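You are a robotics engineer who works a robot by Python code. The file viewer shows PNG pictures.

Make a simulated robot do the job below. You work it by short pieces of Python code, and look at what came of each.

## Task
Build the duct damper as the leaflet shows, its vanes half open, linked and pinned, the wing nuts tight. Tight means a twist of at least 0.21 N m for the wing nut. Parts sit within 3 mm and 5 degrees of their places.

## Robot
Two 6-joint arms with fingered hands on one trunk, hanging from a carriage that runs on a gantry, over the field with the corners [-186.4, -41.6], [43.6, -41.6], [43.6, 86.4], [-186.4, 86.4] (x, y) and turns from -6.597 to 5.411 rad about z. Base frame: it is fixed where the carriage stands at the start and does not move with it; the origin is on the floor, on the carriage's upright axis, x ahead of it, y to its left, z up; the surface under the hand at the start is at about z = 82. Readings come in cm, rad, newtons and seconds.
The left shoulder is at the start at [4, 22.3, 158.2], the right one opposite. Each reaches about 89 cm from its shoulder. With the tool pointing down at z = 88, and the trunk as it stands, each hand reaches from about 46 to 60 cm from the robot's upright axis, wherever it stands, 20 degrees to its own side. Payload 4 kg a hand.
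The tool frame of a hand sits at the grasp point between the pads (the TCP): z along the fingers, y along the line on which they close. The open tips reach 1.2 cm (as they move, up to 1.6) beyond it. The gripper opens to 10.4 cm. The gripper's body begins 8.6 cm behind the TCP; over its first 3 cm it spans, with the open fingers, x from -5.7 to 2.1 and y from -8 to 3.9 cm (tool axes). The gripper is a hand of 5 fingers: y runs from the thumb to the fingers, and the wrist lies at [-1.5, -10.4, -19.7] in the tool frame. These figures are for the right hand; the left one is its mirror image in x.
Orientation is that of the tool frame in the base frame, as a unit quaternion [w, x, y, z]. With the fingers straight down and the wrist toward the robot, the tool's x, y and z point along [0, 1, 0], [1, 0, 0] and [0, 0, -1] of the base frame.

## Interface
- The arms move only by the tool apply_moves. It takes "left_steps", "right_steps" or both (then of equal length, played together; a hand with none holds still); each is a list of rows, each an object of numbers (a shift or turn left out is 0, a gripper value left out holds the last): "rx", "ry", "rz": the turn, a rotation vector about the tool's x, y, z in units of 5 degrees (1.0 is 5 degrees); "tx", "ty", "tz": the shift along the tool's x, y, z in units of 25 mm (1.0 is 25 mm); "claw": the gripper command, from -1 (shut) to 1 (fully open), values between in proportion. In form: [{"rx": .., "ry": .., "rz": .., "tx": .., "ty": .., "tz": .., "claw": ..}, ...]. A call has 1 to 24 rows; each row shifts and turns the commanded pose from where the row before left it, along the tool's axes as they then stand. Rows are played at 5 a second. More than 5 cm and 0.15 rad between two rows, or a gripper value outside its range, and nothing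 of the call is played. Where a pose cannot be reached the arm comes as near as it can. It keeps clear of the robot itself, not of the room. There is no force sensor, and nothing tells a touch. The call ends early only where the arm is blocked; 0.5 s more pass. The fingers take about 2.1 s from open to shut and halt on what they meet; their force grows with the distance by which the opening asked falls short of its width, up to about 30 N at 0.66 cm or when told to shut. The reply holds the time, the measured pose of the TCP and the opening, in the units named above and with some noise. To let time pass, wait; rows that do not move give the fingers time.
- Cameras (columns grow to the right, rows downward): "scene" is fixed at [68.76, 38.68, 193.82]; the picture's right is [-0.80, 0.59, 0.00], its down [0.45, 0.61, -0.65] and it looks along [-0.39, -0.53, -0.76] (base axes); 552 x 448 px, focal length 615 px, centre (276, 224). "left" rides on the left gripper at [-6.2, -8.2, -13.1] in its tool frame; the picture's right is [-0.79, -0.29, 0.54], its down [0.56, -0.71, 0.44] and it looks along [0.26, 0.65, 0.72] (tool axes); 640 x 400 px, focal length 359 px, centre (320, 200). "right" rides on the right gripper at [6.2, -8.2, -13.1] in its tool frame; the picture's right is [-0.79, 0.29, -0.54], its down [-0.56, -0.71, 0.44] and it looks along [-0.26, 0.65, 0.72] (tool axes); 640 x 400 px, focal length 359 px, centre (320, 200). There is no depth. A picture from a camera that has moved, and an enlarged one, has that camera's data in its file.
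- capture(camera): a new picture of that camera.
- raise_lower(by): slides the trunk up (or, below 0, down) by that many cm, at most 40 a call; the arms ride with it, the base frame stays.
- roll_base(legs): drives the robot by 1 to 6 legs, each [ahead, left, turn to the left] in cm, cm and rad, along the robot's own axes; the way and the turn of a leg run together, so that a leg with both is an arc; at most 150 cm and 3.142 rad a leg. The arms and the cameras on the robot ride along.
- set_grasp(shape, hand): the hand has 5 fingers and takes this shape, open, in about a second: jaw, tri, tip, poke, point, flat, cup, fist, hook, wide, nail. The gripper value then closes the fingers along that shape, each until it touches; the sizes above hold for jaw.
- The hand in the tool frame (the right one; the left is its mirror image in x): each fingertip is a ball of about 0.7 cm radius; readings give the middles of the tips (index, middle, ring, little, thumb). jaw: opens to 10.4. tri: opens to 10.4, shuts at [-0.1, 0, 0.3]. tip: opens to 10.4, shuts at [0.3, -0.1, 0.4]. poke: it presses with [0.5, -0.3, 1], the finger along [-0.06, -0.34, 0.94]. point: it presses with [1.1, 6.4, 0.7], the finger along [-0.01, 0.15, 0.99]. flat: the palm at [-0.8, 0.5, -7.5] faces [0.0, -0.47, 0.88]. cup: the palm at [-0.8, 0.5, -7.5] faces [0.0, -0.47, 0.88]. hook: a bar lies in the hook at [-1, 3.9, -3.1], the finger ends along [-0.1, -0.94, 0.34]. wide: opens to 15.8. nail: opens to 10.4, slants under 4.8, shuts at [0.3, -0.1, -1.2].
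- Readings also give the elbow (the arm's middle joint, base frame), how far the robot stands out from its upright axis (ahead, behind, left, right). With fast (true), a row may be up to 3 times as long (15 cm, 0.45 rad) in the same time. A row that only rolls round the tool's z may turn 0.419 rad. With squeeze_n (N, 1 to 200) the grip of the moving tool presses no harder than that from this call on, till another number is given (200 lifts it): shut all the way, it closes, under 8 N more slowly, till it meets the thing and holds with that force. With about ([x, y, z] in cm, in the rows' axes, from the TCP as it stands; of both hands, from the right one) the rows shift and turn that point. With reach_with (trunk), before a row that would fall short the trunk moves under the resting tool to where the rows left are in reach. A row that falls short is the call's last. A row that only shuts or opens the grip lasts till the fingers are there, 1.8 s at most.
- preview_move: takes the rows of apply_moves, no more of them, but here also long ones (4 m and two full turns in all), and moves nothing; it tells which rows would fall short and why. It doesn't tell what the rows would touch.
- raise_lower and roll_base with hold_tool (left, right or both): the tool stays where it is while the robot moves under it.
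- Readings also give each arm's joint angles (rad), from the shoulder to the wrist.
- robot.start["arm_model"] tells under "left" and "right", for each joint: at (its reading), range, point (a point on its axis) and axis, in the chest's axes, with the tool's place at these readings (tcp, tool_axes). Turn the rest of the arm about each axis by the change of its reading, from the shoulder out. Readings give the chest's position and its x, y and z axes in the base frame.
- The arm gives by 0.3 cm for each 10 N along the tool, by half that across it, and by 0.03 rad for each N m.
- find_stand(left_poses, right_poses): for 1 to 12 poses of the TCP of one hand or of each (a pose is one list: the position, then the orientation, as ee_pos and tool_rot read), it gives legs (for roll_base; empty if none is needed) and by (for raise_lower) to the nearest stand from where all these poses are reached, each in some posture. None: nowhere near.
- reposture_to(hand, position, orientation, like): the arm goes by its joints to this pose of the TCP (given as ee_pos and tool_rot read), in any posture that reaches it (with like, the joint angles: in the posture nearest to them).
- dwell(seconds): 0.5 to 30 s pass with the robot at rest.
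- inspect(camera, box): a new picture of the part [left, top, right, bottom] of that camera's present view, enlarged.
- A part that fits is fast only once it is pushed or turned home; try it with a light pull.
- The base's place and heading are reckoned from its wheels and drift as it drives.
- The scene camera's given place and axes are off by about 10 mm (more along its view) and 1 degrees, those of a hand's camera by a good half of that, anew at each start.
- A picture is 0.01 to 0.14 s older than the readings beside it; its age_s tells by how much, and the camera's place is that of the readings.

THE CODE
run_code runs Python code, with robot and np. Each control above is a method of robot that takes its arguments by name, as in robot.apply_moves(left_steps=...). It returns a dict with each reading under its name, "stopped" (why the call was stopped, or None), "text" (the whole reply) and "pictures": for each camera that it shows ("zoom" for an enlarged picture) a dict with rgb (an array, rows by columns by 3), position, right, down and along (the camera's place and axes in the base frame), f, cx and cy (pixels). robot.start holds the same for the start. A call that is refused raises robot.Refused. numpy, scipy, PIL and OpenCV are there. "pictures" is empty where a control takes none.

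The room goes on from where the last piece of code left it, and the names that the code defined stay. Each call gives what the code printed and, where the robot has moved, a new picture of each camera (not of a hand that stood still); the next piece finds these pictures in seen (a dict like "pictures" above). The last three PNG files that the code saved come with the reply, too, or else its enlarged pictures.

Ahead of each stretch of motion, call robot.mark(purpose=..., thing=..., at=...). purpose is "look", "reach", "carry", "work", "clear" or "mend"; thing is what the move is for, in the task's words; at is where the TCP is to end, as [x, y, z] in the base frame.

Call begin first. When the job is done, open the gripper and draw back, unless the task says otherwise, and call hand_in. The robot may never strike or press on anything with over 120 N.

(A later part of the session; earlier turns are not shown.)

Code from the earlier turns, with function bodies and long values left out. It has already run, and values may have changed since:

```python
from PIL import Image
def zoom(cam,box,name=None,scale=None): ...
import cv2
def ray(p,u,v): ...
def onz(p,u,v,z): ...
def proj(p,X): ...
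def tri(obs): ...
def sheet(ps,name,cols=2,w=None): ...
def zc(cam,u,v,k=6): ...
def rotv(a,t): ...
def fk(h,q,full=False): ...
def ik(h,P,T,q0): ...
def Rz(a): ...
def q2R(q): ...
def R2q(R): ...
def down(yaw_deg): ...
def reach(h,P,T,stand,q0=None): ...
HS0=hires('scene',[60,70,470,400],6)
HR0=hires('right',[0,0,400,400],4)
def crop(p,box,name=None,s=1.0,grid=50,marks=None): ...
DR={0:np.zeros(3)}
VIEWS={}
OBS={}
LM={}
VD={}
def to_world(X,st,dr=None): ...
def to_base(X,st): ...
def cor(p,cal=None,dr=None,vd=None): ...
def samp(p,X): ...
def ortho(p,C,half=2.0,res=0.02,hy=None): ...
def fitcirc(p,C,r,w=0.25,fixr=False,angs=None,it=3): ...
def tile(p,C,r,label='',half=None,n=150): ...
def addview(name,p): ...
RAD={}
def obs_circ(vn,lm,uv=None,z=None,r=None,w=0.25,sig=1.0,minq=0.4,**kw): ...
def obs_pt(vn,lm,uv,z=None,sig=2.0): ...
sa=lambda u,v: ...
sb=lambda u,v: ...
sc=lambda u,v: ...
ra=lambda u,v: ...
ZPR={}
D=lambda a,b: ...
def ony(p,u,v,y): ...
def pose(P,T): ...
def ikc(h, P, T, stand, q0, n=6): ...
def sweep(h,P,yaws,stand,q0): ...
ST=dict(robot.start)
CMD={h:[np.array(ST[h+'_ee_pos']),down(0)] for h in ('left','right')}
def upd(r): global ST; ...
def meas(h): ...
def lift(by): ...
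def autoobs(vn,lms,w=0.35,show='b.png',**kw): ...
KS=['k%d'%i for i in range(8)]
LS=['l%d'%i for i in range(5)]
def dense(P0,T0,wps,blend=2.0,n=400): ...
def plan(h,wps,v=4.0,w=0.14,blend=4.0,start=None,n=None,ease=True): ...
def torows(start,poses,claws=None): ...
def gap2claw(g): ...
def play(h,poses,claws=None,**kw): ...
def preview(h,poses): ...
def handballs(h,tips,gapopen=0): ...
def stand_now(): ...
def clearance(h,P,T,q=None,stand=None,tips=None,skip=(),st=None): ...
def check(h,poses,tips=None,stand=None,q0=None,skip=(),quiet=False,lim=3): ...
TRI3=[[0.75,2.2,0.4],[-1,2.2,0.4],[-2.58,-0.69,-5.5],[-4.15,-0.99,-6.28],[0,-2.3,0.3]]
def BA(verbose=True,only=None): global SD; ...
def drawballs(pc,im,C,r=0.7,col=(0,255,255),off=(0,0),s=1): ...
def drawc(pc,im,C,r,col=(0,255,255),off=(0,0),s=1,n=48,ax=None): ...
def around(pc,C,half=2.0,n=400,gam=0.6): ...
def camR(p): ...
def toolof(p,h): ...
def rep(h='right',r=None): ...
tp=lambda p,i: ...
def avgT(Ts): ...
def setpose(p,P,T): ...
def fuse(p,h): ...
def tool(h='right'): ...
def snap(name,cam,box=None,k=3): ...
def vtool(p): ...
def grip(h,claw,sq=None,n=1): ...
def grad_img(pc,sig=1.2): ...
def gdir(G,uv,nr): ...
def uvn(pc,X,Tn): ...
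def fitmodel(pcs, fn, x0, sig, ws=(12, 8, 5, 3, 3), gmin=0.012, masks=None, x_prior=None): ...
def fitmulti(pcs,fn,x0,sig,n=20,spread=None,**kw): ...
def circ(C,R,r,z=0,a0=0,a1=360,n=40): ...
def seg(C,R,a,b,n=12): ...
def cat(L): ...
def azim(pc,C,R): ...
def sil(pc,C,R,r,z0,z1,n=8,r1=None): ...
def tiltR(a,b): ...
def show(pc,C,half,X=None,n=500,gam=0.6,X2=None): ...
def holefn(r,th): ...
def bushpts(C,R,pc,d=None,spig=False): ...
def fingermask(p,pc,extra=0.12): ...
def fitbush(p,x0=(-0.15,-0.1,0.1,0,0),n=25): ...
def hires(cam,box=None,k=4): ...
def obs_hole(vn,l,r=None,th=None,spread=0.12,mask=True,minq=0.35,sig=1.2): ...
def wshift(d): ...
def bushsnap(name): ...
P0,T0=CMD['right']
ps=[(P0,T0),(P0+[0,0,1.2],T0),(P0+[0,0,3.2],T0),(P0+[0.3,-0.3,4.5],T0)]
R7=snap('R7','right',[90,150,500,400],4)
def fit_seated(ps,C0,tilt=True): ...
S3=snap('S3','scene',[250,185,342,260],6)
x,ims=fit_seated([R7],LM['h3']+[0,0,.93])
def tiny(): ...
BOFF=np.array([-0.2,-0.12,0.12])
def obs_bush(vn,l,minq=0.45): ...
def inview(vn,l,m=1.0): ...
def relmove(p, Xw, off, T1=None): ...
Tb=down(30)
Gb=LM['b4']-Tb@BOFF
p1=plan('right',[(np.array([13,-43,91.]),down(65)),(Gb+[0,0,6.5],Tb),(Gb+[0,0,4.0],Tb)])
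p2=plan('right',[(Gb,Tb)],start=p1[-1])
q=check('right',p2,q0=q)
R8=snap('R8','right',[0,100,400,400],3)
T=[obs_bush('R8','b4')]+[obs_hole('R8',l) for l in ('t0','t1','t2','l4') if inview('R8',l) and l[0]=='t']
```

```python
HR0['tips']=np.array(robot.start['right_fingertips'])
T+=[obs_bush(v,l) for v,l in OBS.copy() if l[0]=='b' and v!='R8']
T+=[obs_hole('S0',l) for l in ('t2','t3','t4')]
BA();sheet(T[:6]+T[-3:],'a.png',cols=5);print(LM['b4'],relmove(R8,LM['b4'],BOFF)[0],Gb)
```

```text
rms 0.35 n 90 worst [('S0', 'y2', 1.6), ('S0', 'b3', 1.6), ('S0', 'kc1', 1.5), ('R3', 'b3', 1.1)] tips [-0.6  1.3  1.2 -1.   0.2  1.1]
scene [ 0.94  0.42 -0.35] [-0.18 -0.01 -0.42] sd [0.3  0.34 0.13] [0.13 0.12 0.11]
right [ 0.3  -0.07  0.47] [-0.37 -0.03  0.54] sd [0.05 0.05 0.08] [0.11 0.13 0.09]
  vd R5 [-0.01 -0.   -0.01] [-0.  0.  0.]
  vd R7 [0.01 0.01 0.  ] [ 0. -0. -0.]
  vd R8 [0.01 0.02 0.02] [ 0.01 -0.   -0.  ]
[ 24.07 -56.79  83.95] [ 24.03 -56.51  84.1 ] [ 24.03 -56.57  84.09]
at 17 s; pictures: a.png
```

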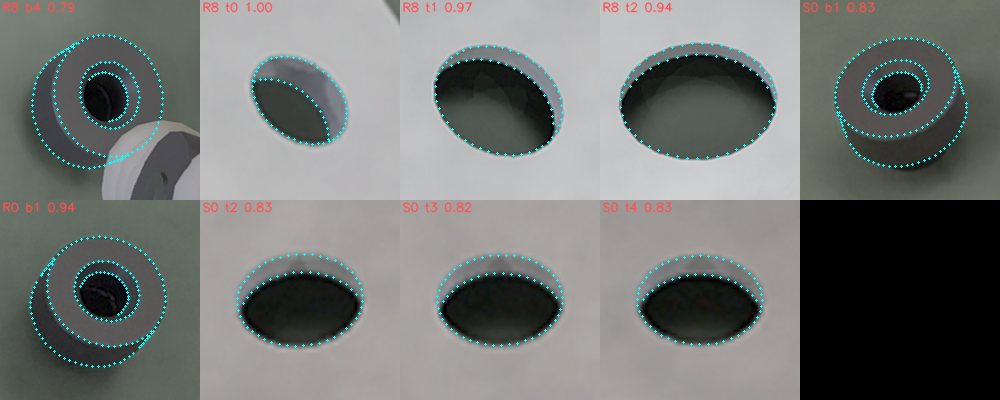

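```python
Pg,Tg=relmove(R8,LM['b4'],BOFF)
ps=plan('right',[(Pg,Tg)],v=2.0);play('right',ps,[gap2claw(3.0)]*len(ps));grip('right',-1,8);print('gap',ST['right_finger_gap'],ST['right_fingertips'])
T4=down(98);BH=np.array([-0.3,-0.13,0.15]);H=LM['h4']-T4@BH*[1,1,0]
p3=plan('right',[(Pg+[0,0,4.5],Tg),(np.array([14,-49,88.8]),down(75)),(np.array([5,-42,88.8]),T4),(H+[0.3,-0.8,4.3],T4),(H+[0,0,3.3],T4)],v=3.5,blend=3);check('right',p3)
txt=preview('right',p3);print(txt[:150])
assert txt.startswith('every')
robot.mark(purpose='carry',thing='black bush',at=[1.5,-33.4,85.4])
play('right',p3);rep()
def inhand_bush(name,hole,others=()):
    p=snap(name,'right',[225,225,385,345],4)
    T=[obs_hole(name,hole)] if hole else []
    x,tip,im=fitbush(p,x0=(-0.3,-0.13,0.15,0,0),n=15);return p,x,tip,T+[im]
R9,x,tip,T=inhand_bush('R9','h4');BA(False);P,Tt=vtool(R9);print('tip',P+Tt@tip,'hole',LM['h4'],VD['R9'][:3]);sheet(T,'a.png')
```

```text
gap 1.6 [[0.73, 1.4, 0.4], [-0.96, 1.58, 0.34], [-2.69, -0.68, -5.59], [-4.14, -1.03, -6.13], [0.02, -1.58, 0.34]]
rows 15 ikerr 0.00 maxdq 0.16 qend [-1.05  0.76  0.    2.03  1.28 -0.91 -1.84] min|q6| 0.54 margin 0.07(j1) [(1.3, 'postL', 'palm', 14), (2.1, 'rail', 'tip0', 14), (2.1, 'studL', 'palm', 14), (2.7, 'table', 'tip0', 0)]
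every row is in reach
right fingertips at the last pose, as now bent (base frame): [[0.4, -32.0, 87.1], [2.0, -31.5, 87.1], [3.9, -33.6, 93.1], [5.6, 
right t 23.2 P [  1.31 -33.32  87.56] dP [0.05 0.01 0.02] dR [ 0.25 -0.03 -0.09] gap 1.46 q [-1.05  0.76  0.    2.02  1.29 -0.91 -1.85]
bush in tool [-0.4   0.07  0.18] tilt [ 2.32 -0.32] q 0.28 sd [0.04 0.06 0.1 ] [1.48 0.67] tip [-0.41 -0.01  2.03]
tip [  1.68 -33.22  85.55] hole [  1.59 -33.43  84.23] [-0.03  0.04  0.01]
at 23 s; pictures: scene, right, a.png
```

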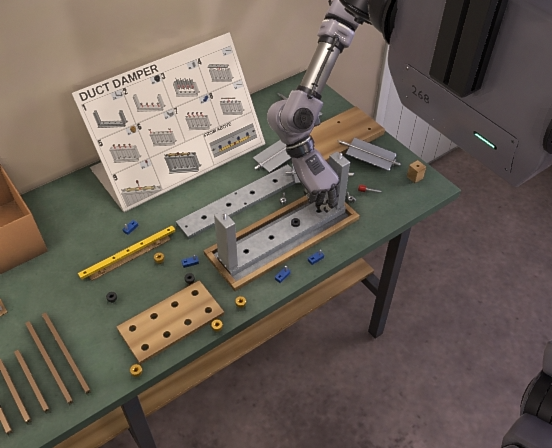

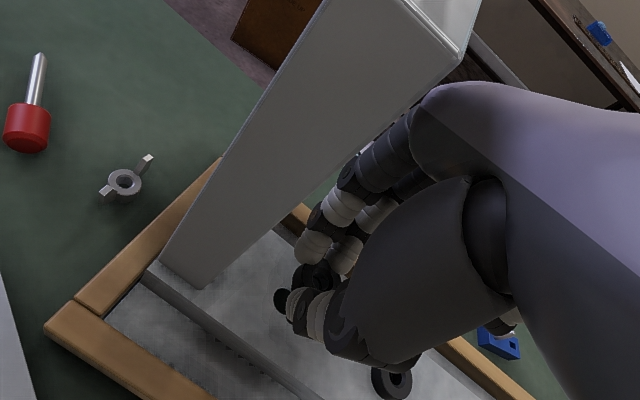

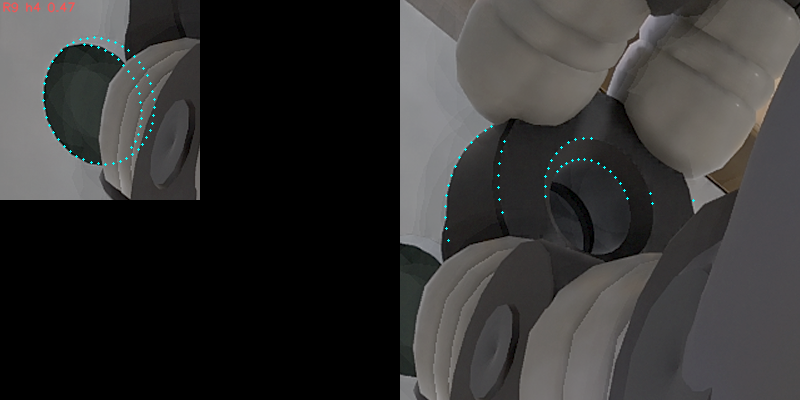

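```python
def fingermask(p,pc,extra=0.12):
    P,Tt=vtool(p);tw=P+p['tips']@Tt.T;sx=1 if p['cam']=='right' else -1
    B=[(tw[0],0.70),(tw[1],0.70),(tw[4],0.78)]
    B+=[(tw[4]+Tt@np.array([0.05*sx,-0.6,-1.0])*k,0.84+0.045*k) for k in (0.7,1.4,2,3,4,5)]
    def m(uv):
        d=pc['along']+np.outer((uv[:,0]-pc['cx'])/pc['f'],pc['right'])+np.outer((uv[:,1]-pc['cy'])/pc['f'],pc['down']);d/=np.linalg.norm(d,axis=1,keepdims=True)
        o=np.zeros(len(uv),bool)
        for c,r in B: o|=np.linalg.norm(np.cross(c-pc['position'],d),axis=1)<r+0.02
        return o
    return m
R9b=snap('R9b','right',[0,40,180,220],4)
x,tip,im=fitbush(R9,x0=(-0.35,0,0.15,0,0),n=25);P,Tt=vtool(R9);d=LM['h4']-(P+Tt@tip);print(d)
def insert_bush(d,depth=0.93):
    P0,T0=CMD['right'];d=wshift(d)
    ps=[(P0+[d[0],d[1],d[2]+0.6],T0),(P0+[d[0],d[1],d[2]+0.1],T0),(P0+[d[0],d[1],d[2]-0.4],T0),(P0+[d[0],d[1],d[2]-depth],T0)]
    play('right',ps);rep()
assert np.abs(d[:2]).max()<0.4
insert_bush(d)
R10=bushsnap('R10');x2,tip2,im2=fitbush(R10,x0=x,n=10);P,Tt=vtool(R10);print(P+Tt@tip2);sheet([im,im2],'a.png')
```

```text
bush in tool [-0.41  0.08  0.2 ] tilt [ 1.93 -0.1 ] q 0.42 sd [0.03 0.04 0.06] [1.24 0.63] tip [-0.42  0.02  2.05]
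[-0.1  -0.24 -1.29]
right t 24.2 P [  1.22 -33.47  85.48] dP [0.06 0.1  0.15] dR [ 0.18 -0.04 -0.22] gap 1.51 q [-0.98  0.68  0.    1.94  1.28 -0.97 -1.91]
bush in tool [-0.43  0.06  0.2 ] tilt [0.83 0.58] q 0.35 sd [0.02 0.03 0.05] [1.06 0.47] tip [-0.41  0.03  2.05]
[  1.62 -33.38  83.43]
at 24 s; pictures: scene, right, a.png
```

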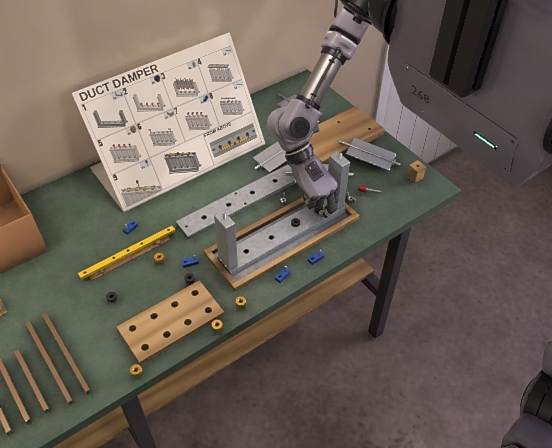

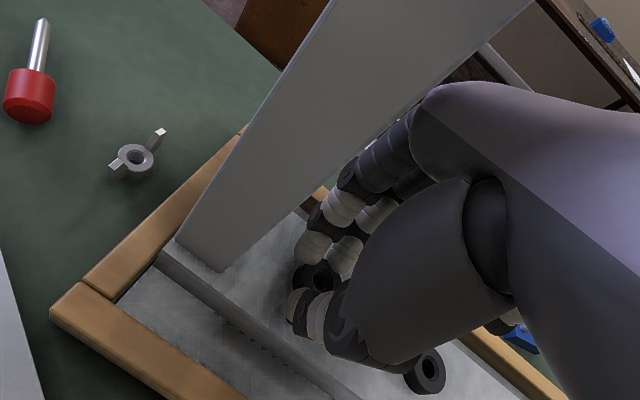

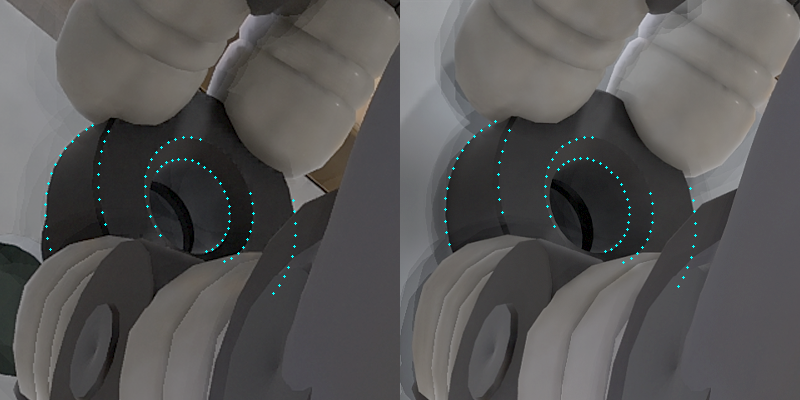

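```python
P0,T0=CMD['right'];Tb=down(15);Gb=LM['b1']-Tb@BOFF
p0=[(P0,T0),(P0+[0,0,1.2],T0)]
p1=plan('right',[(P0+[0.3,-0.3,3.5],T0),(np.array([8,-41,89.]),down(92)),(np.array([30,-45,90.]),down(70)),(np.array([46,-42.5,90.]),down(25)),(Gb+[0,0,4.0],Tb)],start=p0[-1],v=4.5);q=check('right',p0+p1,tips=TRI3)
p2=plan('right',[(Gb,Tb)],start=p1[-1]);q=check('right',p2,q0=q)
txt=preview('right',p0+p1+p2);print(txt[:150]);assert txt.startswith('every')
robot.mark(purpose='clear',thing='black bush',at=[1.5,-33.6,89])
play('right',p0[:1],[gap2claw(3.4)])
robot.mark(purpose='reach',thing='black bush',at=[round(float(a),1) for a in Gb])
play('right',p0[1:]+p1);rep()
R11=snap('R11','right',[0,40,400,400],3)
T=[obs_bush('R11','b1')]+autoobs('R11',[l for l in KS+LS if inview('R11',l)],show=None)
BA();print(LM['b1'],relmove(R11,LM['b1'],BOFF)[0],Gb)
S4=snap('S4','scene',[235,180,345,262],6)
for l in ('h3','h4'):
    x,ims=fit_seated([S4],LM[l]+[0,0,1.0]);T+=[cv2.resize(ims[0],(200,200))]
sheet(T,'a.png',cols=6)
```

```text
rows 19 ikerr 0.00 maxdq 0.17 qend [ 0.21  0.35  0.    1.21  0.64 -0.86 -0.51] min|q6| 0.76 margin 0.07(j1) [(-0.1, 'rail', 'tip0', 0), (1.2, 'postL', 'palm', 0), (2.1, 'table', 'tip0', 0), (2.3, 'studL', 'palm', 1)]
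rows 3 ikerr 0.00 maxdq 0.11 qend [ 0.28  0.32  0.    1.02  0.69 -0.75 -0.63] min|q6| 0.75 margin 0.72(j2) [(0.8, 'table', 'tip1', 2)]
every row is in reach
right fingertips at the last pose, as now bent (base frame): [[53.5, -39.5, 83.8], [54.3, -40.9, 83.7], [53.0, -43.1, 90.7], [53
right t 30.1 P [ 52.65 -40.36  88.15] dP [0.01 0.05 0.1 ] dR [-0.03 -0.27  0.09] gap 3.65 q [ 0.21  0.35  0.    1.22  0.64 -0.86 -0.51]
rms 0.35 n 95 worst [('S0', 'b3', 1.7), ('S0', 'y2', 1.5), ('S0', 'kc1', 1.5), ('R3', 'b3', 1.1)] tips [-0.4  1.4  1.2 -1.   0.2  1.3]
scene [ 1.02  0.45 -0.32] [-0.18 -0.05 -0.5 ] sd [0.27 0.34 0.13] [0.13 0.11 0.09]
right [ 0.33 -0.05  0.53] [-0.31 -0.13  0.52] sd [0.05 0.05 0.07] [0.09 0.1  0.09]
  vd R8 [0.01 0.02 0.03] [ 0.01 -0.   -0.  ]
  vd R9 [-0.03  0.04  0.01] [0. 0. 0.]
  vd R11 [ 0.03 -0.02  0.01] [ 0.01 -0.   -0.02]
[ 52.58 -40.59  83.91] [ 52.61 -40.4   83.93] [ 52.64 -40.41  84.06]
bush at [  8.61 -33.41  85.12] rel [ 0.02  0.01 -0.11] tilt [1.35 0.59] q 0.91 [0.12 0.15 0.22]
bush at [  1.63 -33.39  85.12] rel [ 0.04  0.03 -0.11] tilt [1.07 0.32] q 0.88 [0.13 0.15 0.22]
at 30 s; pictures: scene, right, a.png
```

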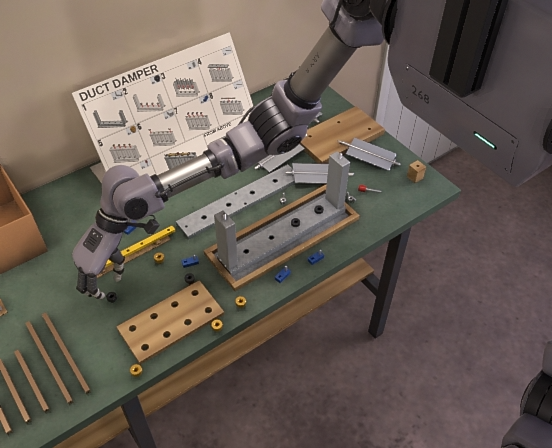

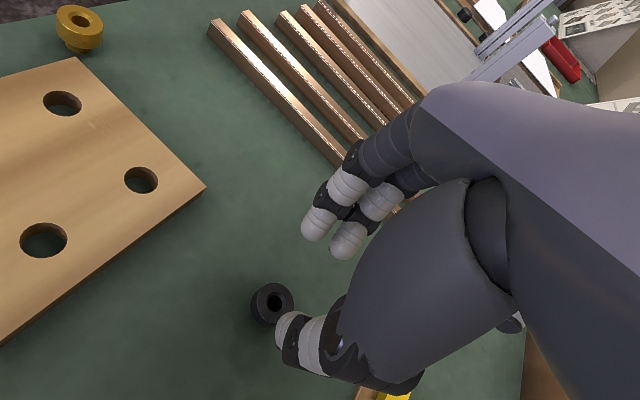

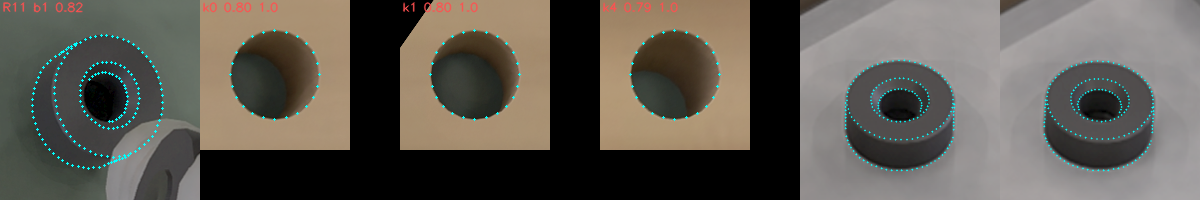

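```python
Pg,Tg=relmove(R11,LM['b1'],BOFF)
ps=plan('right',[(Pg,Tg)],v=2.0);play('right',ps,[gap2claw(3.0)]*len(ps));grip('right',-1,8);print('gap',ST['right_finger_gap'],ST['right_fingertips'])
T4=down(-80);BH=np.array([-0.35,-0.03,0.15]);H=LM['h2']-T4@BH*[1,1,0]
p3=plan('right',[(Pg+[0,0,4.5],Tg),(np.array([43,-27,89.5]),down(-50)),(np.array([32,-23.5,89.5]),down(-80)),(np.array([19,-24,89.5]),T4),(H+[0.2,0.8,4.3],T4),(H+[0,0,3.3],T4)],v=4,blend=4);q=check('right',p3)
txt=preview('right',p3);print(txt[:300])
p4=plan('right',[(Pg+[0,0,4.5],Tg),(np.array([46,-39,101]),down(-15)),(np.array([36,-35,104]),down(-50)),(np.array([19,-33,104]),T4),(H+[0.2,0.2,10],T4),(H+[0,0,3.3],T4)],v=4,blend=5);q=check('right',p4)
print(preview('right',p4)[:300]);tiny()
```

```text
gap 1.25 [[0.65, 1.3, 0.35], [-1.01, 1.49, 0.46], [-2.7, -0.65, -5.76], [-4.2, -0.96, -6.47], [-0.01, -1.6, 0.33]]
rows 21 ikerr 1.38 maxdq 0.23 qend [-0.7  -0.13  0.    1.84 -0.83 -1.11  1.68] min|q6| 0.81 margin 0.00(j2) [(2.0, 'rail', 'tip1', 20), (2.7, 'table', 'tip1', 0)]
right hand would fall short: row 11, 12, 13, 14 (row 11: the arm would meet the robot's body; short by 2.1 cm and 0.105 rad; another posture of the arm reaches the last pose; with reach_with the robot looks for a place from which the rows are in reach)
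right fingertips at the last pose, as now bent 
rows 19 ikerr 0.00 maxdq 0.27 qend [-0.7  -0.13  0.    1.84 -0.83 -1.11  1.68] min|q6| 0.81 margin 0.11(j2) [(2.0, 'rail', 'tip1', 18), (2.8, 'studR', 'tip0', 11), (2.8, 'table', 'tip1', 0)]
right hand would fall short: row 13, 14 (row 13: the arm would meet the robot's body; short by 2.6 cm and 0.087 rad; another posture of the arm reaches the last pose; with reach_with the robot looks for a place from which the rows are in reach)
right fingertips at the last pose, as now bent (base fr
at 32 s; pictures: scene, right, z.png
```

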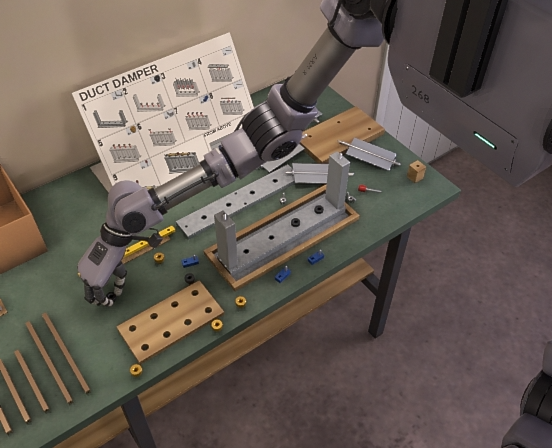

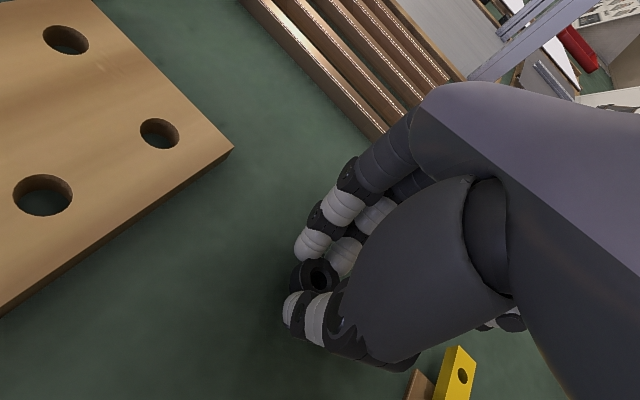

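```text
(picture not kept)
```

```python
for yaw in (45,20,-10):
    T4=down(yaw);H=LM['h2']-T4@BH*[1,1,0]
    p3=plan('right',[(Pg+[0,0,4.5],Tg),(np.array([44,-44,89.5]),down(40)),(np.array([28,-45,89.5]),down(55)),(np.array([17,-42,89.5]),down((yaw+55)/2)),(H+[0.0,-0.8,4.3],T4),(H+[0,0,3.3],T4)],v=4,blend=4);q=check('right',p3)
    print(yaw,preview('right',p3)[:200].split('\n')[0])
T3=down(-165);G3=LM['b3']-T3@BOFF;T1=down(-88);H=LM['h1']-T1@BH*[1,1,0]
pa=plan('right',[(Pg+[0,0,6],Tg),(np.array([42,-36,100]),down(-70)),(G3+[1,0,12],down(-150)),(G3+[0,0,4],T3),(G3,T3)]);q=check('right',pa,tips=TRI3)
print(preview('right',pa).split('\n')[0][:300])
pb=plan('right',[(G3+[0,0,12],down(-160)),(G3+[-2,-1,18.8],down(-135)),(np.array([27,-35,103.]),down(-105)),(H+[0,-0.5,18],T1),(H+[0,0,10],T1),(H+[0,0,1.1],T1)],start=pa[-1]);q=check('right',pb,tips=TRI3,q0=q)
print(preview('right',pa[::2]+pb[::-2][::-1]).split('\n')[0][:300]);tiny()
```

```text
rows 15 ikerr 0.00 maxdq 0.32 qend [-0.9   0.63  0.    2.03  0.99 -0.55 -0.89] min|q6| 0.37 margin 0.20(j1) [(2.0, 'rail', 'tip1', 14), (2.8, 'table', 'tip1', 0)]
45 every row is in reach
rows 15 ikerr 0.00 maxdq 0.39 qend [-0.94  0.42  0.    2.02  0.49 -0.43 -0.31] min|q6| 0.26 margin 0.15(j1) [(2.0, 'rail', 'tip1', 14), (2.8, 'table', 'tip1', 0)]
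20 every row is in reach
rows 18 ikerr 0.00 maxdq 0.38 qend [-0.92  0.18  0.    1.93 -0.26 -0.41  0.56] min|q6| 0.21 margin 0.14(j1) [(2.0, 'rail', 'tip1', 17), (2.8, 'table', 'tip1', 0)]
-10 every row is in reach
rows 27 ikerr 3.41 maxdq 0.23 qend [ 0.32  0.05  0.    0.92 -0.13 -1.86  2.85] min|q6| 0.81 margin 0.00(j6) [(0.8, 'table', 'tip0', 26)]
right hand would fall short: row 11, 12, 13 (row 11: joint 5 at its end (1 is at the shoulder); short by 0.5 cm and 0.122 rad; another posture of the arm reaches the last pose; with reach_with the robot looks for a place from which the rows are in reach)
rows 18 ikerr 5.30 maxdq 0.18 qend [-0.45 -0.12  0.    1.66 -0.8  -1.26  1.76] min|q6| 1.26 margin 0.00(j6) [(-0.1, 'rail', 'tip0', 17), (0.7, 'postR', 'palm', 16), (1.6, 'studR', 'tip4', 10), (2.1, 'table', 'tip0', 17)]
right hand would fall short: row 11, 12, 13, 15, 16, 17, 18, 19, 20, 21 (row 11: joint 5 at its end (1 is at the shoulder); short by 0.5 cm and 0.122 rad; another posture of the arm reaches the last pose; with reach_with the robot looks for a place from which the rows are in reach)
at 32 s; pictures: scene, z.png
```

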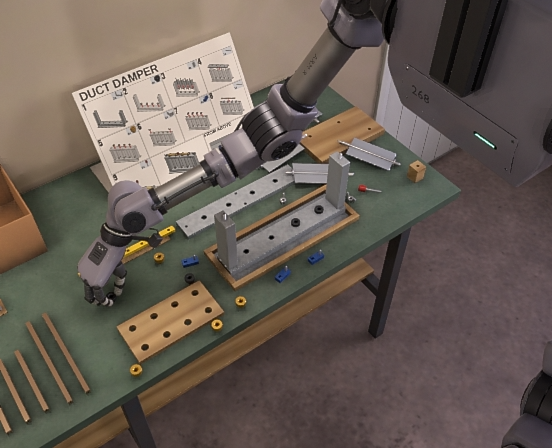

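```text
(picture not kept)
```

```python
T4=down(50);H=LM['h2']-T4@BH*[1,1,0]
p3=plan('right',[(Pg+[0,0,4.5],Tg),(np.array([44,-44,89.5]),down(40)),(np.array([28,-45,89.5]),T4),(np.array([17,-42,89.5]),T4),(H+[0.0,-0.8,4.3],T4),(H+[0,0,3.3],T4)],v=4,blend=4);q=check('right',p3)
robot.mark(purpose='carry',thing='black bush',at=[15.6,-33.4,85.4])
play('right',p3);rep()
R12,x,tip,T=inhand_bush('R12','h2');BA(False);P,Tt=vtool(R12);d=LM['h2']-(P+Tt@tip);print('d',d,VD['R12'][:3]);sheet(T,'a.png')
```

```text
rows 15 ikerr 0.00 maxdq 0.28 qend [-0.89  0.66  0.    2.02  1.07 -0.59 -0.99] min|q6| 0.37 margin 0.20(j1) [(2.0, 'rail', 'tip1', 14), (2.8, 'table', 'tip1', 0)]
right t 36.0 P [ 15.29 -32.95  87.54] dP [-0.05  0.24  0.01] dR [-0.1   0.05 -0.2 ] gap 1.22 q [-0.88  0.65  0.    2.02  1.05 -0.6  -0.99]
bush in tool [-0.32 -0.04  0.14] tilt [-1.01 -0.38] q 0.48 sd [0.02 0.03 0.06] [0.99 0.53] tip [-0.33 -0.01  1.99]
d [ 0.02 -0.16 -1.36] [ 0.03 -0.03  0.01]
at 36 s; pictures: scene, right, a.png
```

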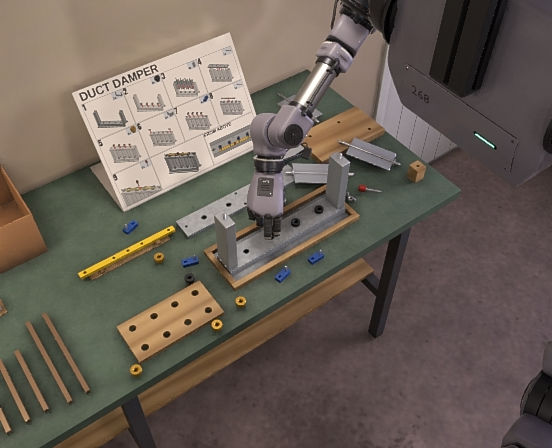

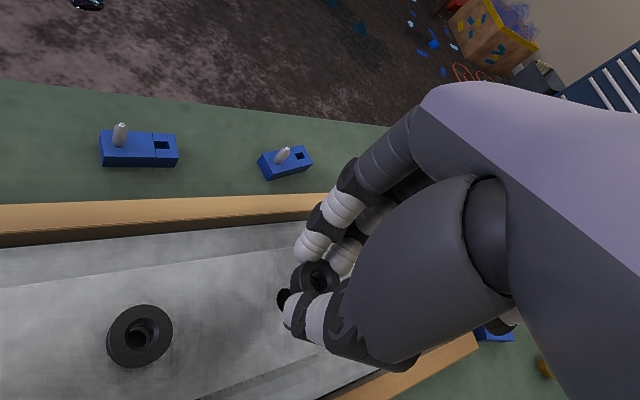

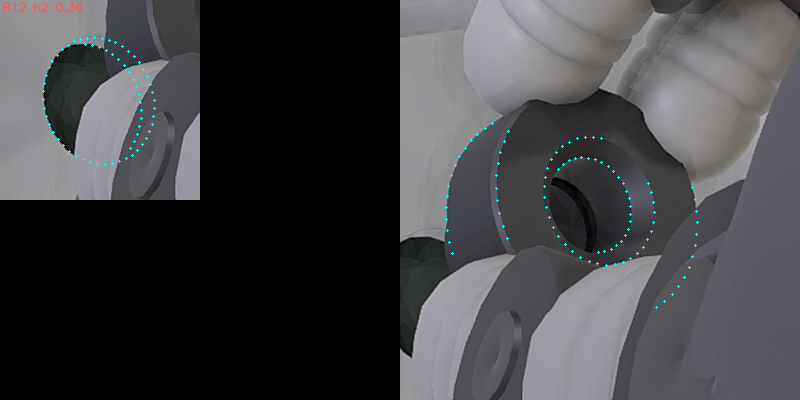

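```python
R12b=snap('R12b','right',[85,105,325,195],5)
insert_bush(d)
R13=bushsnap('R13');x2,tip2,im2=fitbush(R13,x0=x,n=10);P,Tt=vtool(R13);print(P+Tt@tip2)
Image.fromarray(R12b['rgb']).save('a.png')
P0,T0=CMD['right'];T3=down(-155);G3=LM['b3']-T3@BOFF
p0=[(P0+[0,0,1.2],T0)]
pa=plan('right',[(P0+[0,-0.3,3.5],T0),(np.array([17,-42,89.]),T0),(np.array([29,-45,89.5]),T0),(np.array([43,-43,89.5]),down(0)),(np.array([44,-39,89.5]),down(-80)),(G3+[2,-1,5],down(-140)),(G3+[0,0,4],T3)],start=p0[-1],v=4.5,blend=5);q=check('right',p0+pa,tips=TRI3)
p2=plan('right',[(G3,T3)],start=pa[-1]);q=check('right',p2,q0=q,tips=TRI3)
print(preview('right',p0+pa+p2).split('\n')[0][:300])
```

```text
right t 37.2 P [ 15.35 -33.2   85.42] dP [-0.01  0.15  0.18] dR [-0.24  0.06 -0.05] gap 1.25 q [-0.83  0.59  0.    1.94  1.1  -0.63 -1.08]
bush in tool [-0.33  0.    0.15] tilt [-0.93  0.65] q 0.51 sd [0.02 0.02 0.04] [0.63 0.37] tip [-0.31  0.03  2.  ]
[ 15.61 -33.38  83.42]
rows 33 ikerr 0.00 maxdq 0.27 qend [ 0.24  0.02  0.    1.15 -0.26 -1.97  2.66] min|q6| 0.42 margin 0.03(j6) [(1.0, 'rail', 'tip0', 0), (2.4, 'postR', 'f3', 32)]
rows 3 ikerr 0.00 maxdq 0.10 qend [ 0.29  0.02  0.    0.95 -0.25 -1.83  2.7 ] min|q6| 1.83 margin 0.07(j6) [(0.8, 'table', 'tip0', 2), (2.4, 'postR', 'f3', 0)]
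every row is in reach
at 37 s; pictures: scene, right, a.png
```

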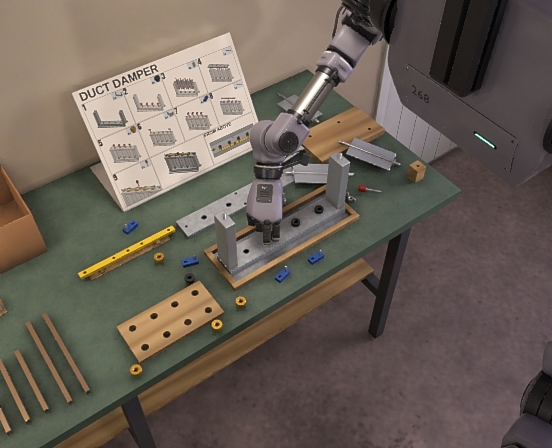

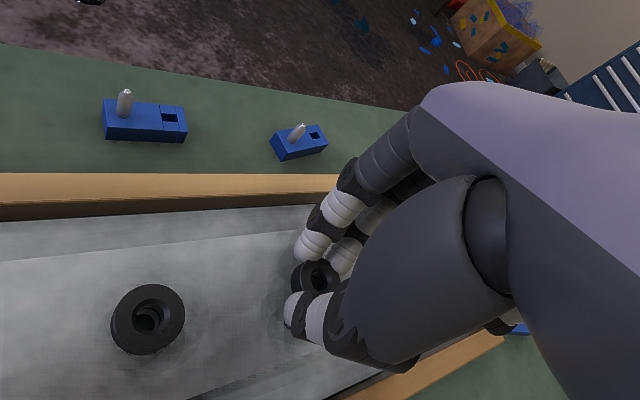

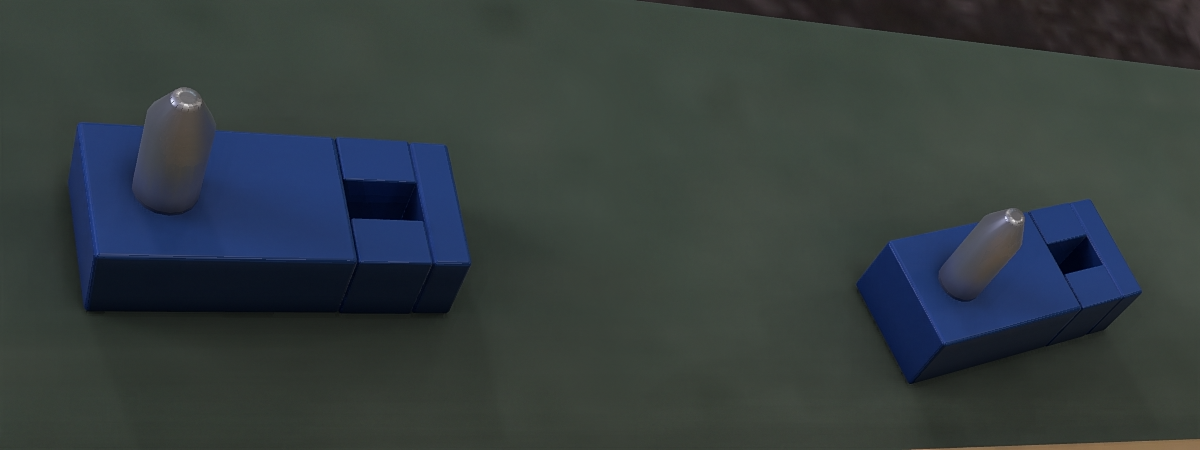

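```python
robot.mark(purpose='clear',thing='black bush',at=[15.4,-33.6,89])
play('right',[(P0,T0)],[gap2claw(3.3)])
pa=plan('right',[(P0+[0,-0.3,3.5],T0),(np.array([17,-42,89.]),T0),(np.array([29,-45,89.5]),T0),(np.array([43,-43,89.5]),down(-5))],v=4.8,blend=5)
pb=plan('right',[(np.array([43.5,-39,89.5]),down(-80)),(G3+[2,-1,5],down(-140)),(G3+[0,0,3.6],T3)],start=pa[-1],v=4.5,w=0.143,blend=5);q=check('right',pa+pb,tips=TRI3);print(len(pa),len(pb))
robot.mark(purpose='reach',thing='black bush',at=[round(float(a),1) for a in G3])
play('right',pa);play('right',pb);rep()
R14=snap('R14','right',[0,40,400,400],3)
T=[obs_bush('R14','b3')]+autoobs('R14',[l for l in KS+LS if inview('R14',l)],show=None)+[obs_bush('R14',l) for l in ('y2',) if inview('R14',l)]+[obs_hole('R14',l) for l in ('t0','t1') if inview('R14',l)]
BA();print(LM['b3'],relmove(R14,LM['b3'],BOFF)[0],G3);sheet(T,'a.png',cols=6)
```

```text
rows 34 ikerr 0.00 maxdq 0.31 qend [ 0.25  0.02  0.    1.13 -0.26 -1.96  2.67] min|q6| 0.40 margin 0.05(j6) [(2.2, 'rail', 'tip0', 0), (2.4, 'postR', 'f3', 33)]
14 20
right t 46.6 P [ 36.55 -35.19  87.57] dP [ 0.01  0.1  -0.05] dR [0.08 0.07 0.  ] gap 3.27 q [ 0.25  0.02  0.    1.13 -0.26 -1.96  2.67]
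rms 0.43 n 103 worst [('R14', 'y2', 2.2), ('R14', 'b3', 2.2), ('R1', 'y2', 1.8), ('S0', 'kc1', 1.5)] tips [-0.4  1.3  1.1 -1.   0.2  1.3]
scene [ 1.    0.44 -0.35] [-0.22 -0.04 -0.46] sd [0.26 0.3  0.12] [0.12 0.1  0.08]
right [ 0.35 -0.05  0.59] [-0.33 -0.17  0.57] sd [0.04 0.04 0.05] [0.08 0.09 0.07]
  vd R11 [ 0.02 -0.   -0.  ] [ 0.   -0.   -0.02]
  vd R12 [ 0.02 -0.03  0.01] [-0. -0.  0.]
  vd R14 [-0.03 -0.01  0.04] [-0.    0.01  0.01]
[ 36.61 -35.03  83.85] [ 36.6  -35.35  83.97] [ 36.54 -35.29  84.02]
at 47 s; pictures: scene, right, a.png
```

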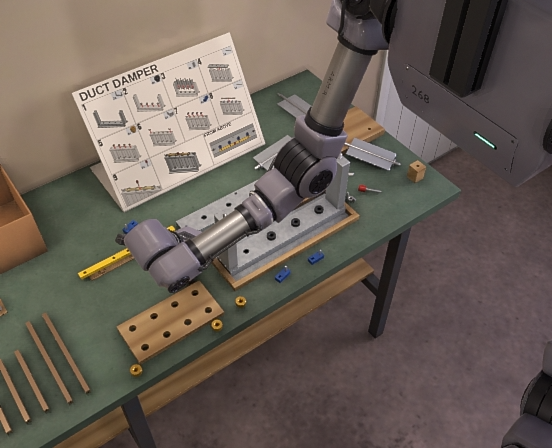

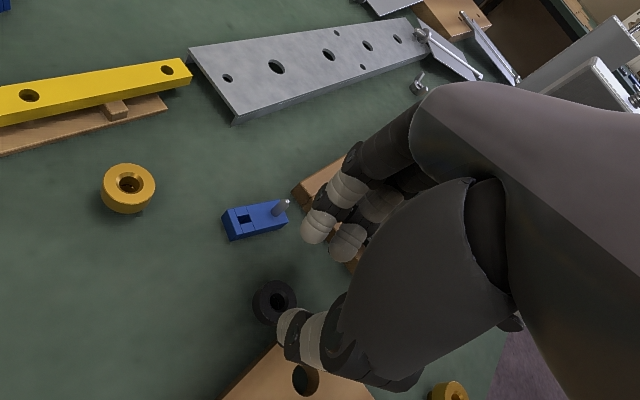

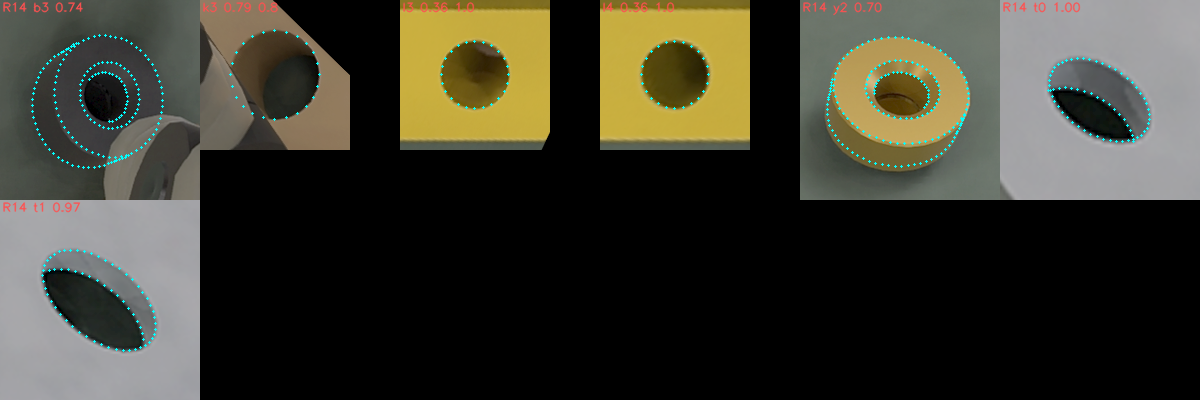

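```python
ZPR['k0']=(83.2,0.15)
Pg,Tg=relmove(R14,LM['b3'],BOFF+[0,0,0.03])
ps=plan('right',[(Pg,Tg)],v=2.0);play('right',ps,[gap2claw(2.9)]*len(ps));grip('right',-1,8);print('gap',ST['right_finger_gap'],ST['right_fingertips'])
robot.mark(purpose='carry',thing='black bush',at=[22.6,-33.4,85.4])
lift(10);rep()
T1=down(-92);H=LM['h1']-T1@BH*[1,1,0];P0,T0=CMD['right']
pb=plan('right',[(np.array([35.5,-35.5,100.]),down(-135)),(np.array([32.5,-36,103.5]),down(-115)),(np.array([24.5,-35.5,103.5]),down(-95)),(H+[-0.8,-1.0,17.5],T1),(H+[-0.5,-0.3,10],T1),(H+[0,0,3.3],T1)],v=3.5,blend=3);q=check('right',pb)
print(preview('right',pb).split('\n')[0][:300])
check('right',[(H+[0,0,1.1],T1)],q0=q)
R15=bushsnap('R15');x,tip,im=fitbush(R15,x0=(-0.3,-0.05,0.15,0,0),n=12);Image.fromarray(im).save('a.png')
```

```text
gap 1.7 [[0.67, 1.36, 0.46], [-0.99, 1.44, 0.3], [-2.62, -0.73, -5.91], [-4.2, -0.92, -6.44], [-0.03, -1.54, 0.22]]
right t 51.1 P [ 36.55 -35.21  93.96] dP [-0.05  0.14 -0.04] dR [0.17 0.08 0.08] gap 1.66 q [ 0.29  0.02  0.    0.95 -0.25 -1.83  2.7 ]
rows 14 ikerr 0.00 maxdq 0.16 qend [-0.33 -0.09  0.    1.3  -0.83 -1.13  2.01] min|q6| 1.13 margin 0.10(j6) [(0.8, 'postR', 'palm', 12), (1.7, 'studR', 'palm', 12), (1.9, 'rail', 'tip0', 13)]
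every row is in reach
rows 1 ikerr 0.00 maxdq 0.12 qend [-0.29 -0.08  0.    1.18 -0.84 -1.08  2.07] min|q6| 1.08 margin 0.32(j2) [(-0.3, 'rail', 'tip0', 0), (0.8, 'postR', 'palm', 0), (2.0, 'table', 'tip0', 0), (2.3, 'studR', 'palm', 0)]
bush in tool [-0.2  -0.01  0.3 ] tilt [11.47  4.3 ] q 0.31 sd [0.02 0.03 0.06] [0.54 0.44] tip [-0.06 -0.38  2.11]
at 51 s; pictures: scene, right, left, a.png
```

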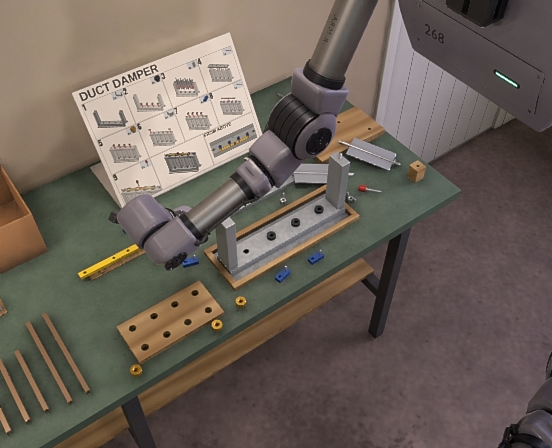

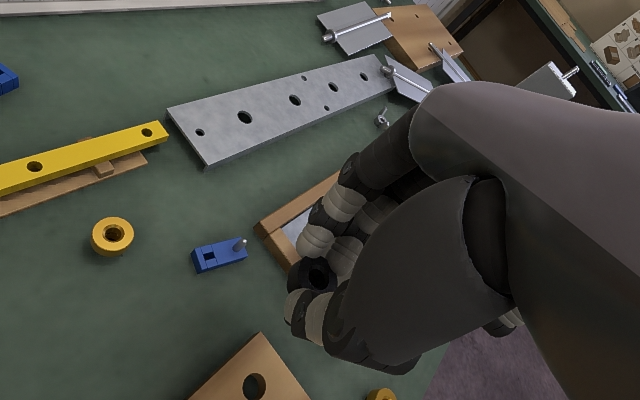

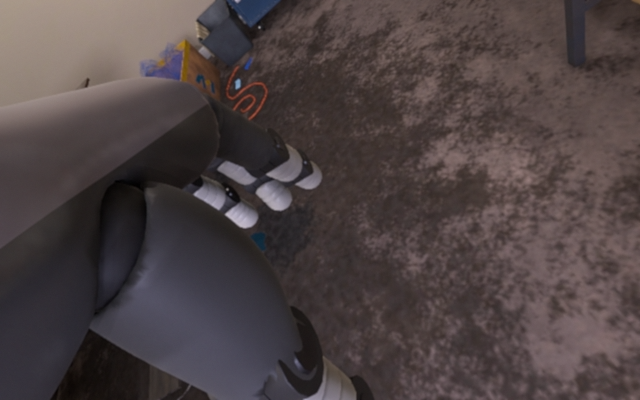

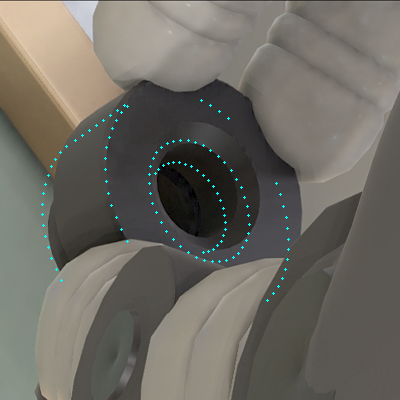

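```python
def fitbush(p,x0=(-0.15,-0.1,0.1,0,0),n=25,sp=0.1,ws=(12,8,5,3,3)):
    pc=cor(p);P,Tt=vtool(p);F=np.diag([1,-1,-1.])
    fn=lambda x,pc:bushpts(P+Tt@x[:3],Tt@tiltR(*x[3:5])@F,pc)
    mk=fingermask(p,pc)
    x,q,sd=fitmulti([pc],fn,x0,[.3,.3,.15,.3,.3],n=n,spread=[sp,sp,.08,sp*1.2,sp*1.2],masks=[mk],gmin=0.004,ws=ws)
    X=fn(x,pc)[0];tip=x[:3]+tiltR(*x[3:5])@[0,0,1.85]
    print('bush in tool',x[:3],'tilt',np.degrees(x[3:]),'q %.2f'%q,'sd',sd[:3],np.degrees(sd[3:]),'tip',tip)
    return x,tip,show(pc,P+Tt@x[:3],1.8,X[~mk(proj(pc,X))],400)
x,tip,im=fitbush(R15,x0=(-0.2,0.1,0.15,0.2,0.1),n=80,sp=0.13,ws=(20,14,9,5,3,3))
R15b=snap('R15b','right',[0,0,490,300],4)
Image.fromarray(im).save('a.png');crop(R15b,[1150,0,1960,560],'b.png',grid=0)
```

```text
bush in tool [-0.19  0.12  0.24] tilt [0.69 1.54] q 0.53 sd [0.02 0.02 0.04] [0.6  0.35] tip [-0.14  0.1   2.09]
at 51 s; pictures: a.png, b.png
```

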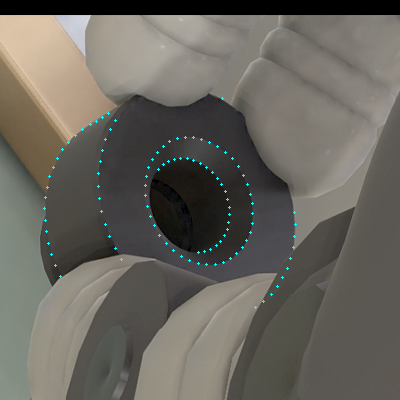

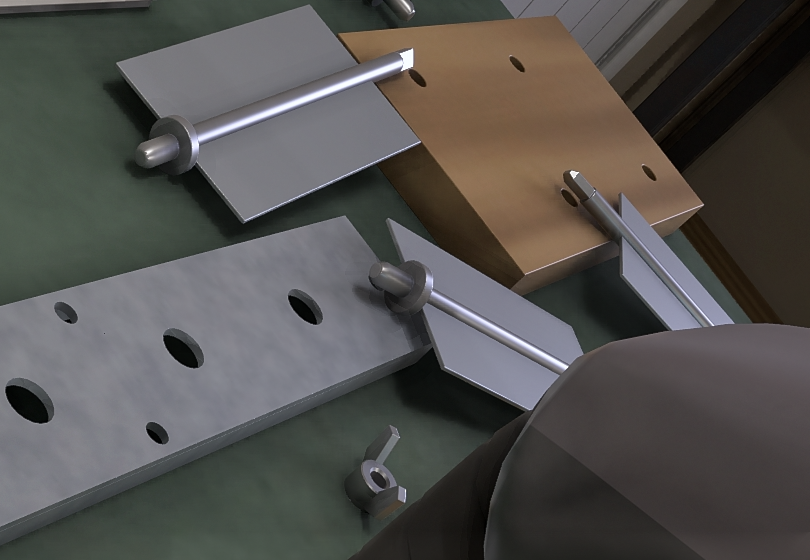

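```python
H=LM['h1']-T1@tip*[1,1,0]
pb=plan('right',[(np.array([35.5,-35.5,100.]),down(-135)),(np.array([32.5,-36,103.7]),down(-115)),(np.array([24.5,-35.5,103.7]),down(-95)),(H+[-0.9,-1.0,17.5],T1),(H+[-0.6,-0.3,10],T1),(H+[0,0,3.5],T1)],v=3.5,blend=3)
play('right',pb);rep()
R16=snap('R16','right',[225,225,385,345],4);T=[obs_hole('R16','h1')];BA(False)
x,tip,im=fitbush(R16,x0=x,n=20,sp=0.05);P,Tt=vtool(R16);d=LM['h1']-(P+Tt@tip);print('d',d,VD['R16'][:3]);sheet(T+[im],'a.png')
```

```text
right t 54.3 P [ 22.73 -33.17  87.7 ] dP [-0.03  0.13  0.04] dR [-0.04  0.15 -0.23] gap 1.66 q [-0.34 -0.09  0.    1.31 -0.83 -1.14  2.  ]
bush in tool [-0.18  0.11  0.25] tilt [0.85 1.1 ] q 0.59 sd [0.02 0.03 0.06] [0.9  0.52] tip [-0.15  0.09  2.1 ]
d [ 0.05 -0.16 -1.43] [-0.01  0.01 -0.  ]
at 54 s; pictures: scene, right, a.png
```

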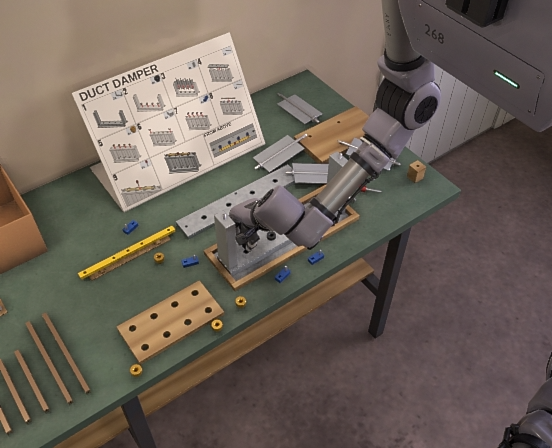

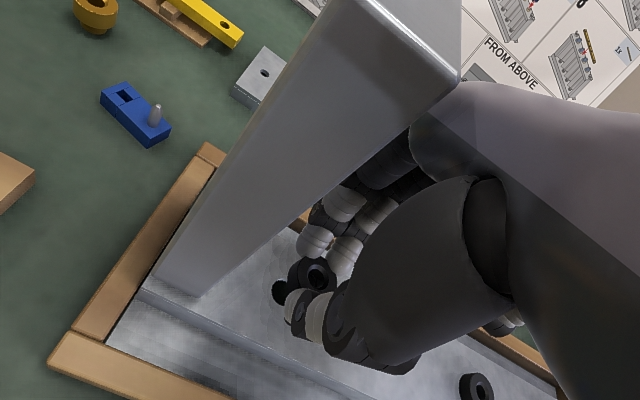

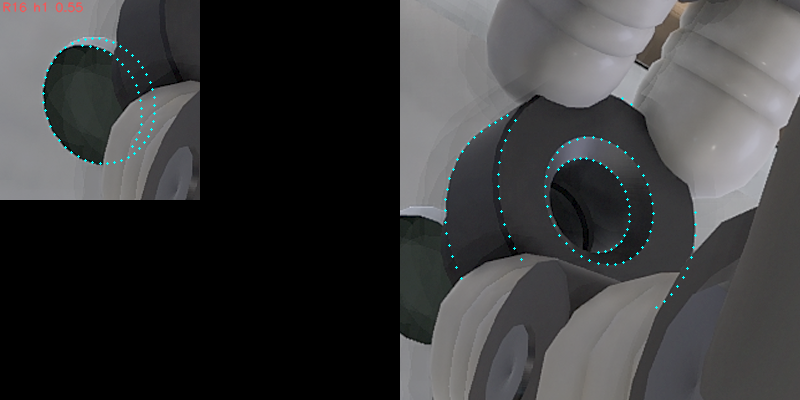

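```python
insert_bush(d,0.9)
R17=bushsnap('R17');x2,tip2,im2=fitbush(R17,x0=x,n=10,sp=0.04);P,Tt=vtool(R17);print(P+Tt@tip2,LM['h1'])
T=[obs_hole('R15b',l) for l in ('t0','t1','t2','t3','t4') if inview('R15b',l)]+autoobs('R15b',[l for l in LS if inview('R15b',l)],show=None)
BA();S=cor(HS0);Rv=cor(R15b);rb=lambda u,v:(u+1150,v)
ptsA={'stub':(sc(68,491),rb(143,155)),'tang':(sc(380,289),rb(413,57)),'c0':(sc(59,427),rb(117,64)),'c1':(sc(266,290),rb(310,5)),'c2':(sc(365,371),rb(420,143)),'c3':(sc(157,511),rb(244,221))}
VA={}
for k,(a,b) in ptsA.items():
    X,e=tri([(S,*a),(Rv,*b)]);VA[k]=X;print(k,X,e)
N=np.linalg.norm;print('len',N(VA['stub']-VA['tang']),'blade',N(VA['c0']-VA['c1']),N(VA['c2']-VA['c3']),N(VA['c0']-VA['c3']),N(VA['c1']-VA['c2']))
ax=(VA['tang']-VA['stub'])/N(VA['tang']-VA['stub']);print([round((VA[k]-VA['stub'])@ax,2) for k in VA])
print('B tang',tri([(S,*sc(567,325)),(Rv,*rb(568,176))]),'C stub',tri([(S,*sc(254,517)),(Rv,*rb(375,270))]),'blk',tri([(S,*sc(474,447)),(Rv,*rb(524,275))]),tri([(S,*sc(849,255)),(Rv,*rb(703,205))]))
a=crop(HS0,[1140,360,1520,630],None,s=2.6,grid=0);Image.fromarray(a).save('a.png')
```

```text
right t 55.6 P [ 22.84 -33.32  85.37] dP [0.03 0.14 0.04] dR [ 0.03  0.07 -0.14] gap 1.66 q [-0.3  -0.08  0.    1.19 -0.84 -1.09  2.07]
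bush in tool [-0.19  0.12  0.26] tilt [0.51 1.23] q 0.56 sd [0.02 0.02 0.04] [0.61 0.37] tip [-0.15  0.11  2.11]
[ 22.69 -33.42  83.27] [ 22.62 -33.4   84.17]
rms 0.42 n 111 worst [('R14', 'b3', 2.3), ('R14', 'y2', 2.2), ('R1', 'y2', 1.8), ('S0', 'kc1', 1.5)] tips [-0.5  1.3  1.  -1.   0.1  1.3]
scene [ 1.    0.42 -0.37] [-0.22 -0.04 -0.46] sd [0.25 0.29 0.11] [0.11 0.1  0.07]
right [ 0.34 -0.04  0.58] [-0.3  -0.12  0.58] sd [0.04 0.04 0.05] [0.08 0.08 0.07]
  vd R14 [-0.02 -0.01  0.03] [0.   0.01 0.01]
  vd R15b [-0.02 -0.01  0.04] [-0.01  0.04 -0.01]
  vd R16 [-0.    0.01 -0.  ] [ 0.  0. -0.]
stub [  5.03 -55.4   82.77] [0.03 0.03]
tang [-12.54 -56.28  84.61] [0. 0.]
c0 [  3.15 -58.82  82.92] [0.01 0.01]
c1 [ -8.59 -59.46  84.3 ] [0.02 0.02]
c2 [ -8.95 -52.72  84.23] [0.01 0.01]
c3 [  2.68 -52.15  82.85] [0.01 0.01]
len 17.689115001029702 blade 11.831075757702123 11.722751864807332 6.68236381767075 6.744426558802416
[np.float64(0.0), np.float64(17.69), np.float64(2.06), np.float64(13.89), np.float64(13.91), np.float64(2.19)]
B tang (array([-17.68, -49.46,  84.69]), array([0.03, 0.03])) C stub (array([  0.42, -48.3 ,  84.3 ]), array([0.03, 0.03])) blk (array([-10.05, -46.45,  83.85]), array([0.04, 0.04])) (array([-31.76, -46.36,  83.86]), array([0.02, 0.02]))
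at 56 s; pictures: scene, right, a.png
```

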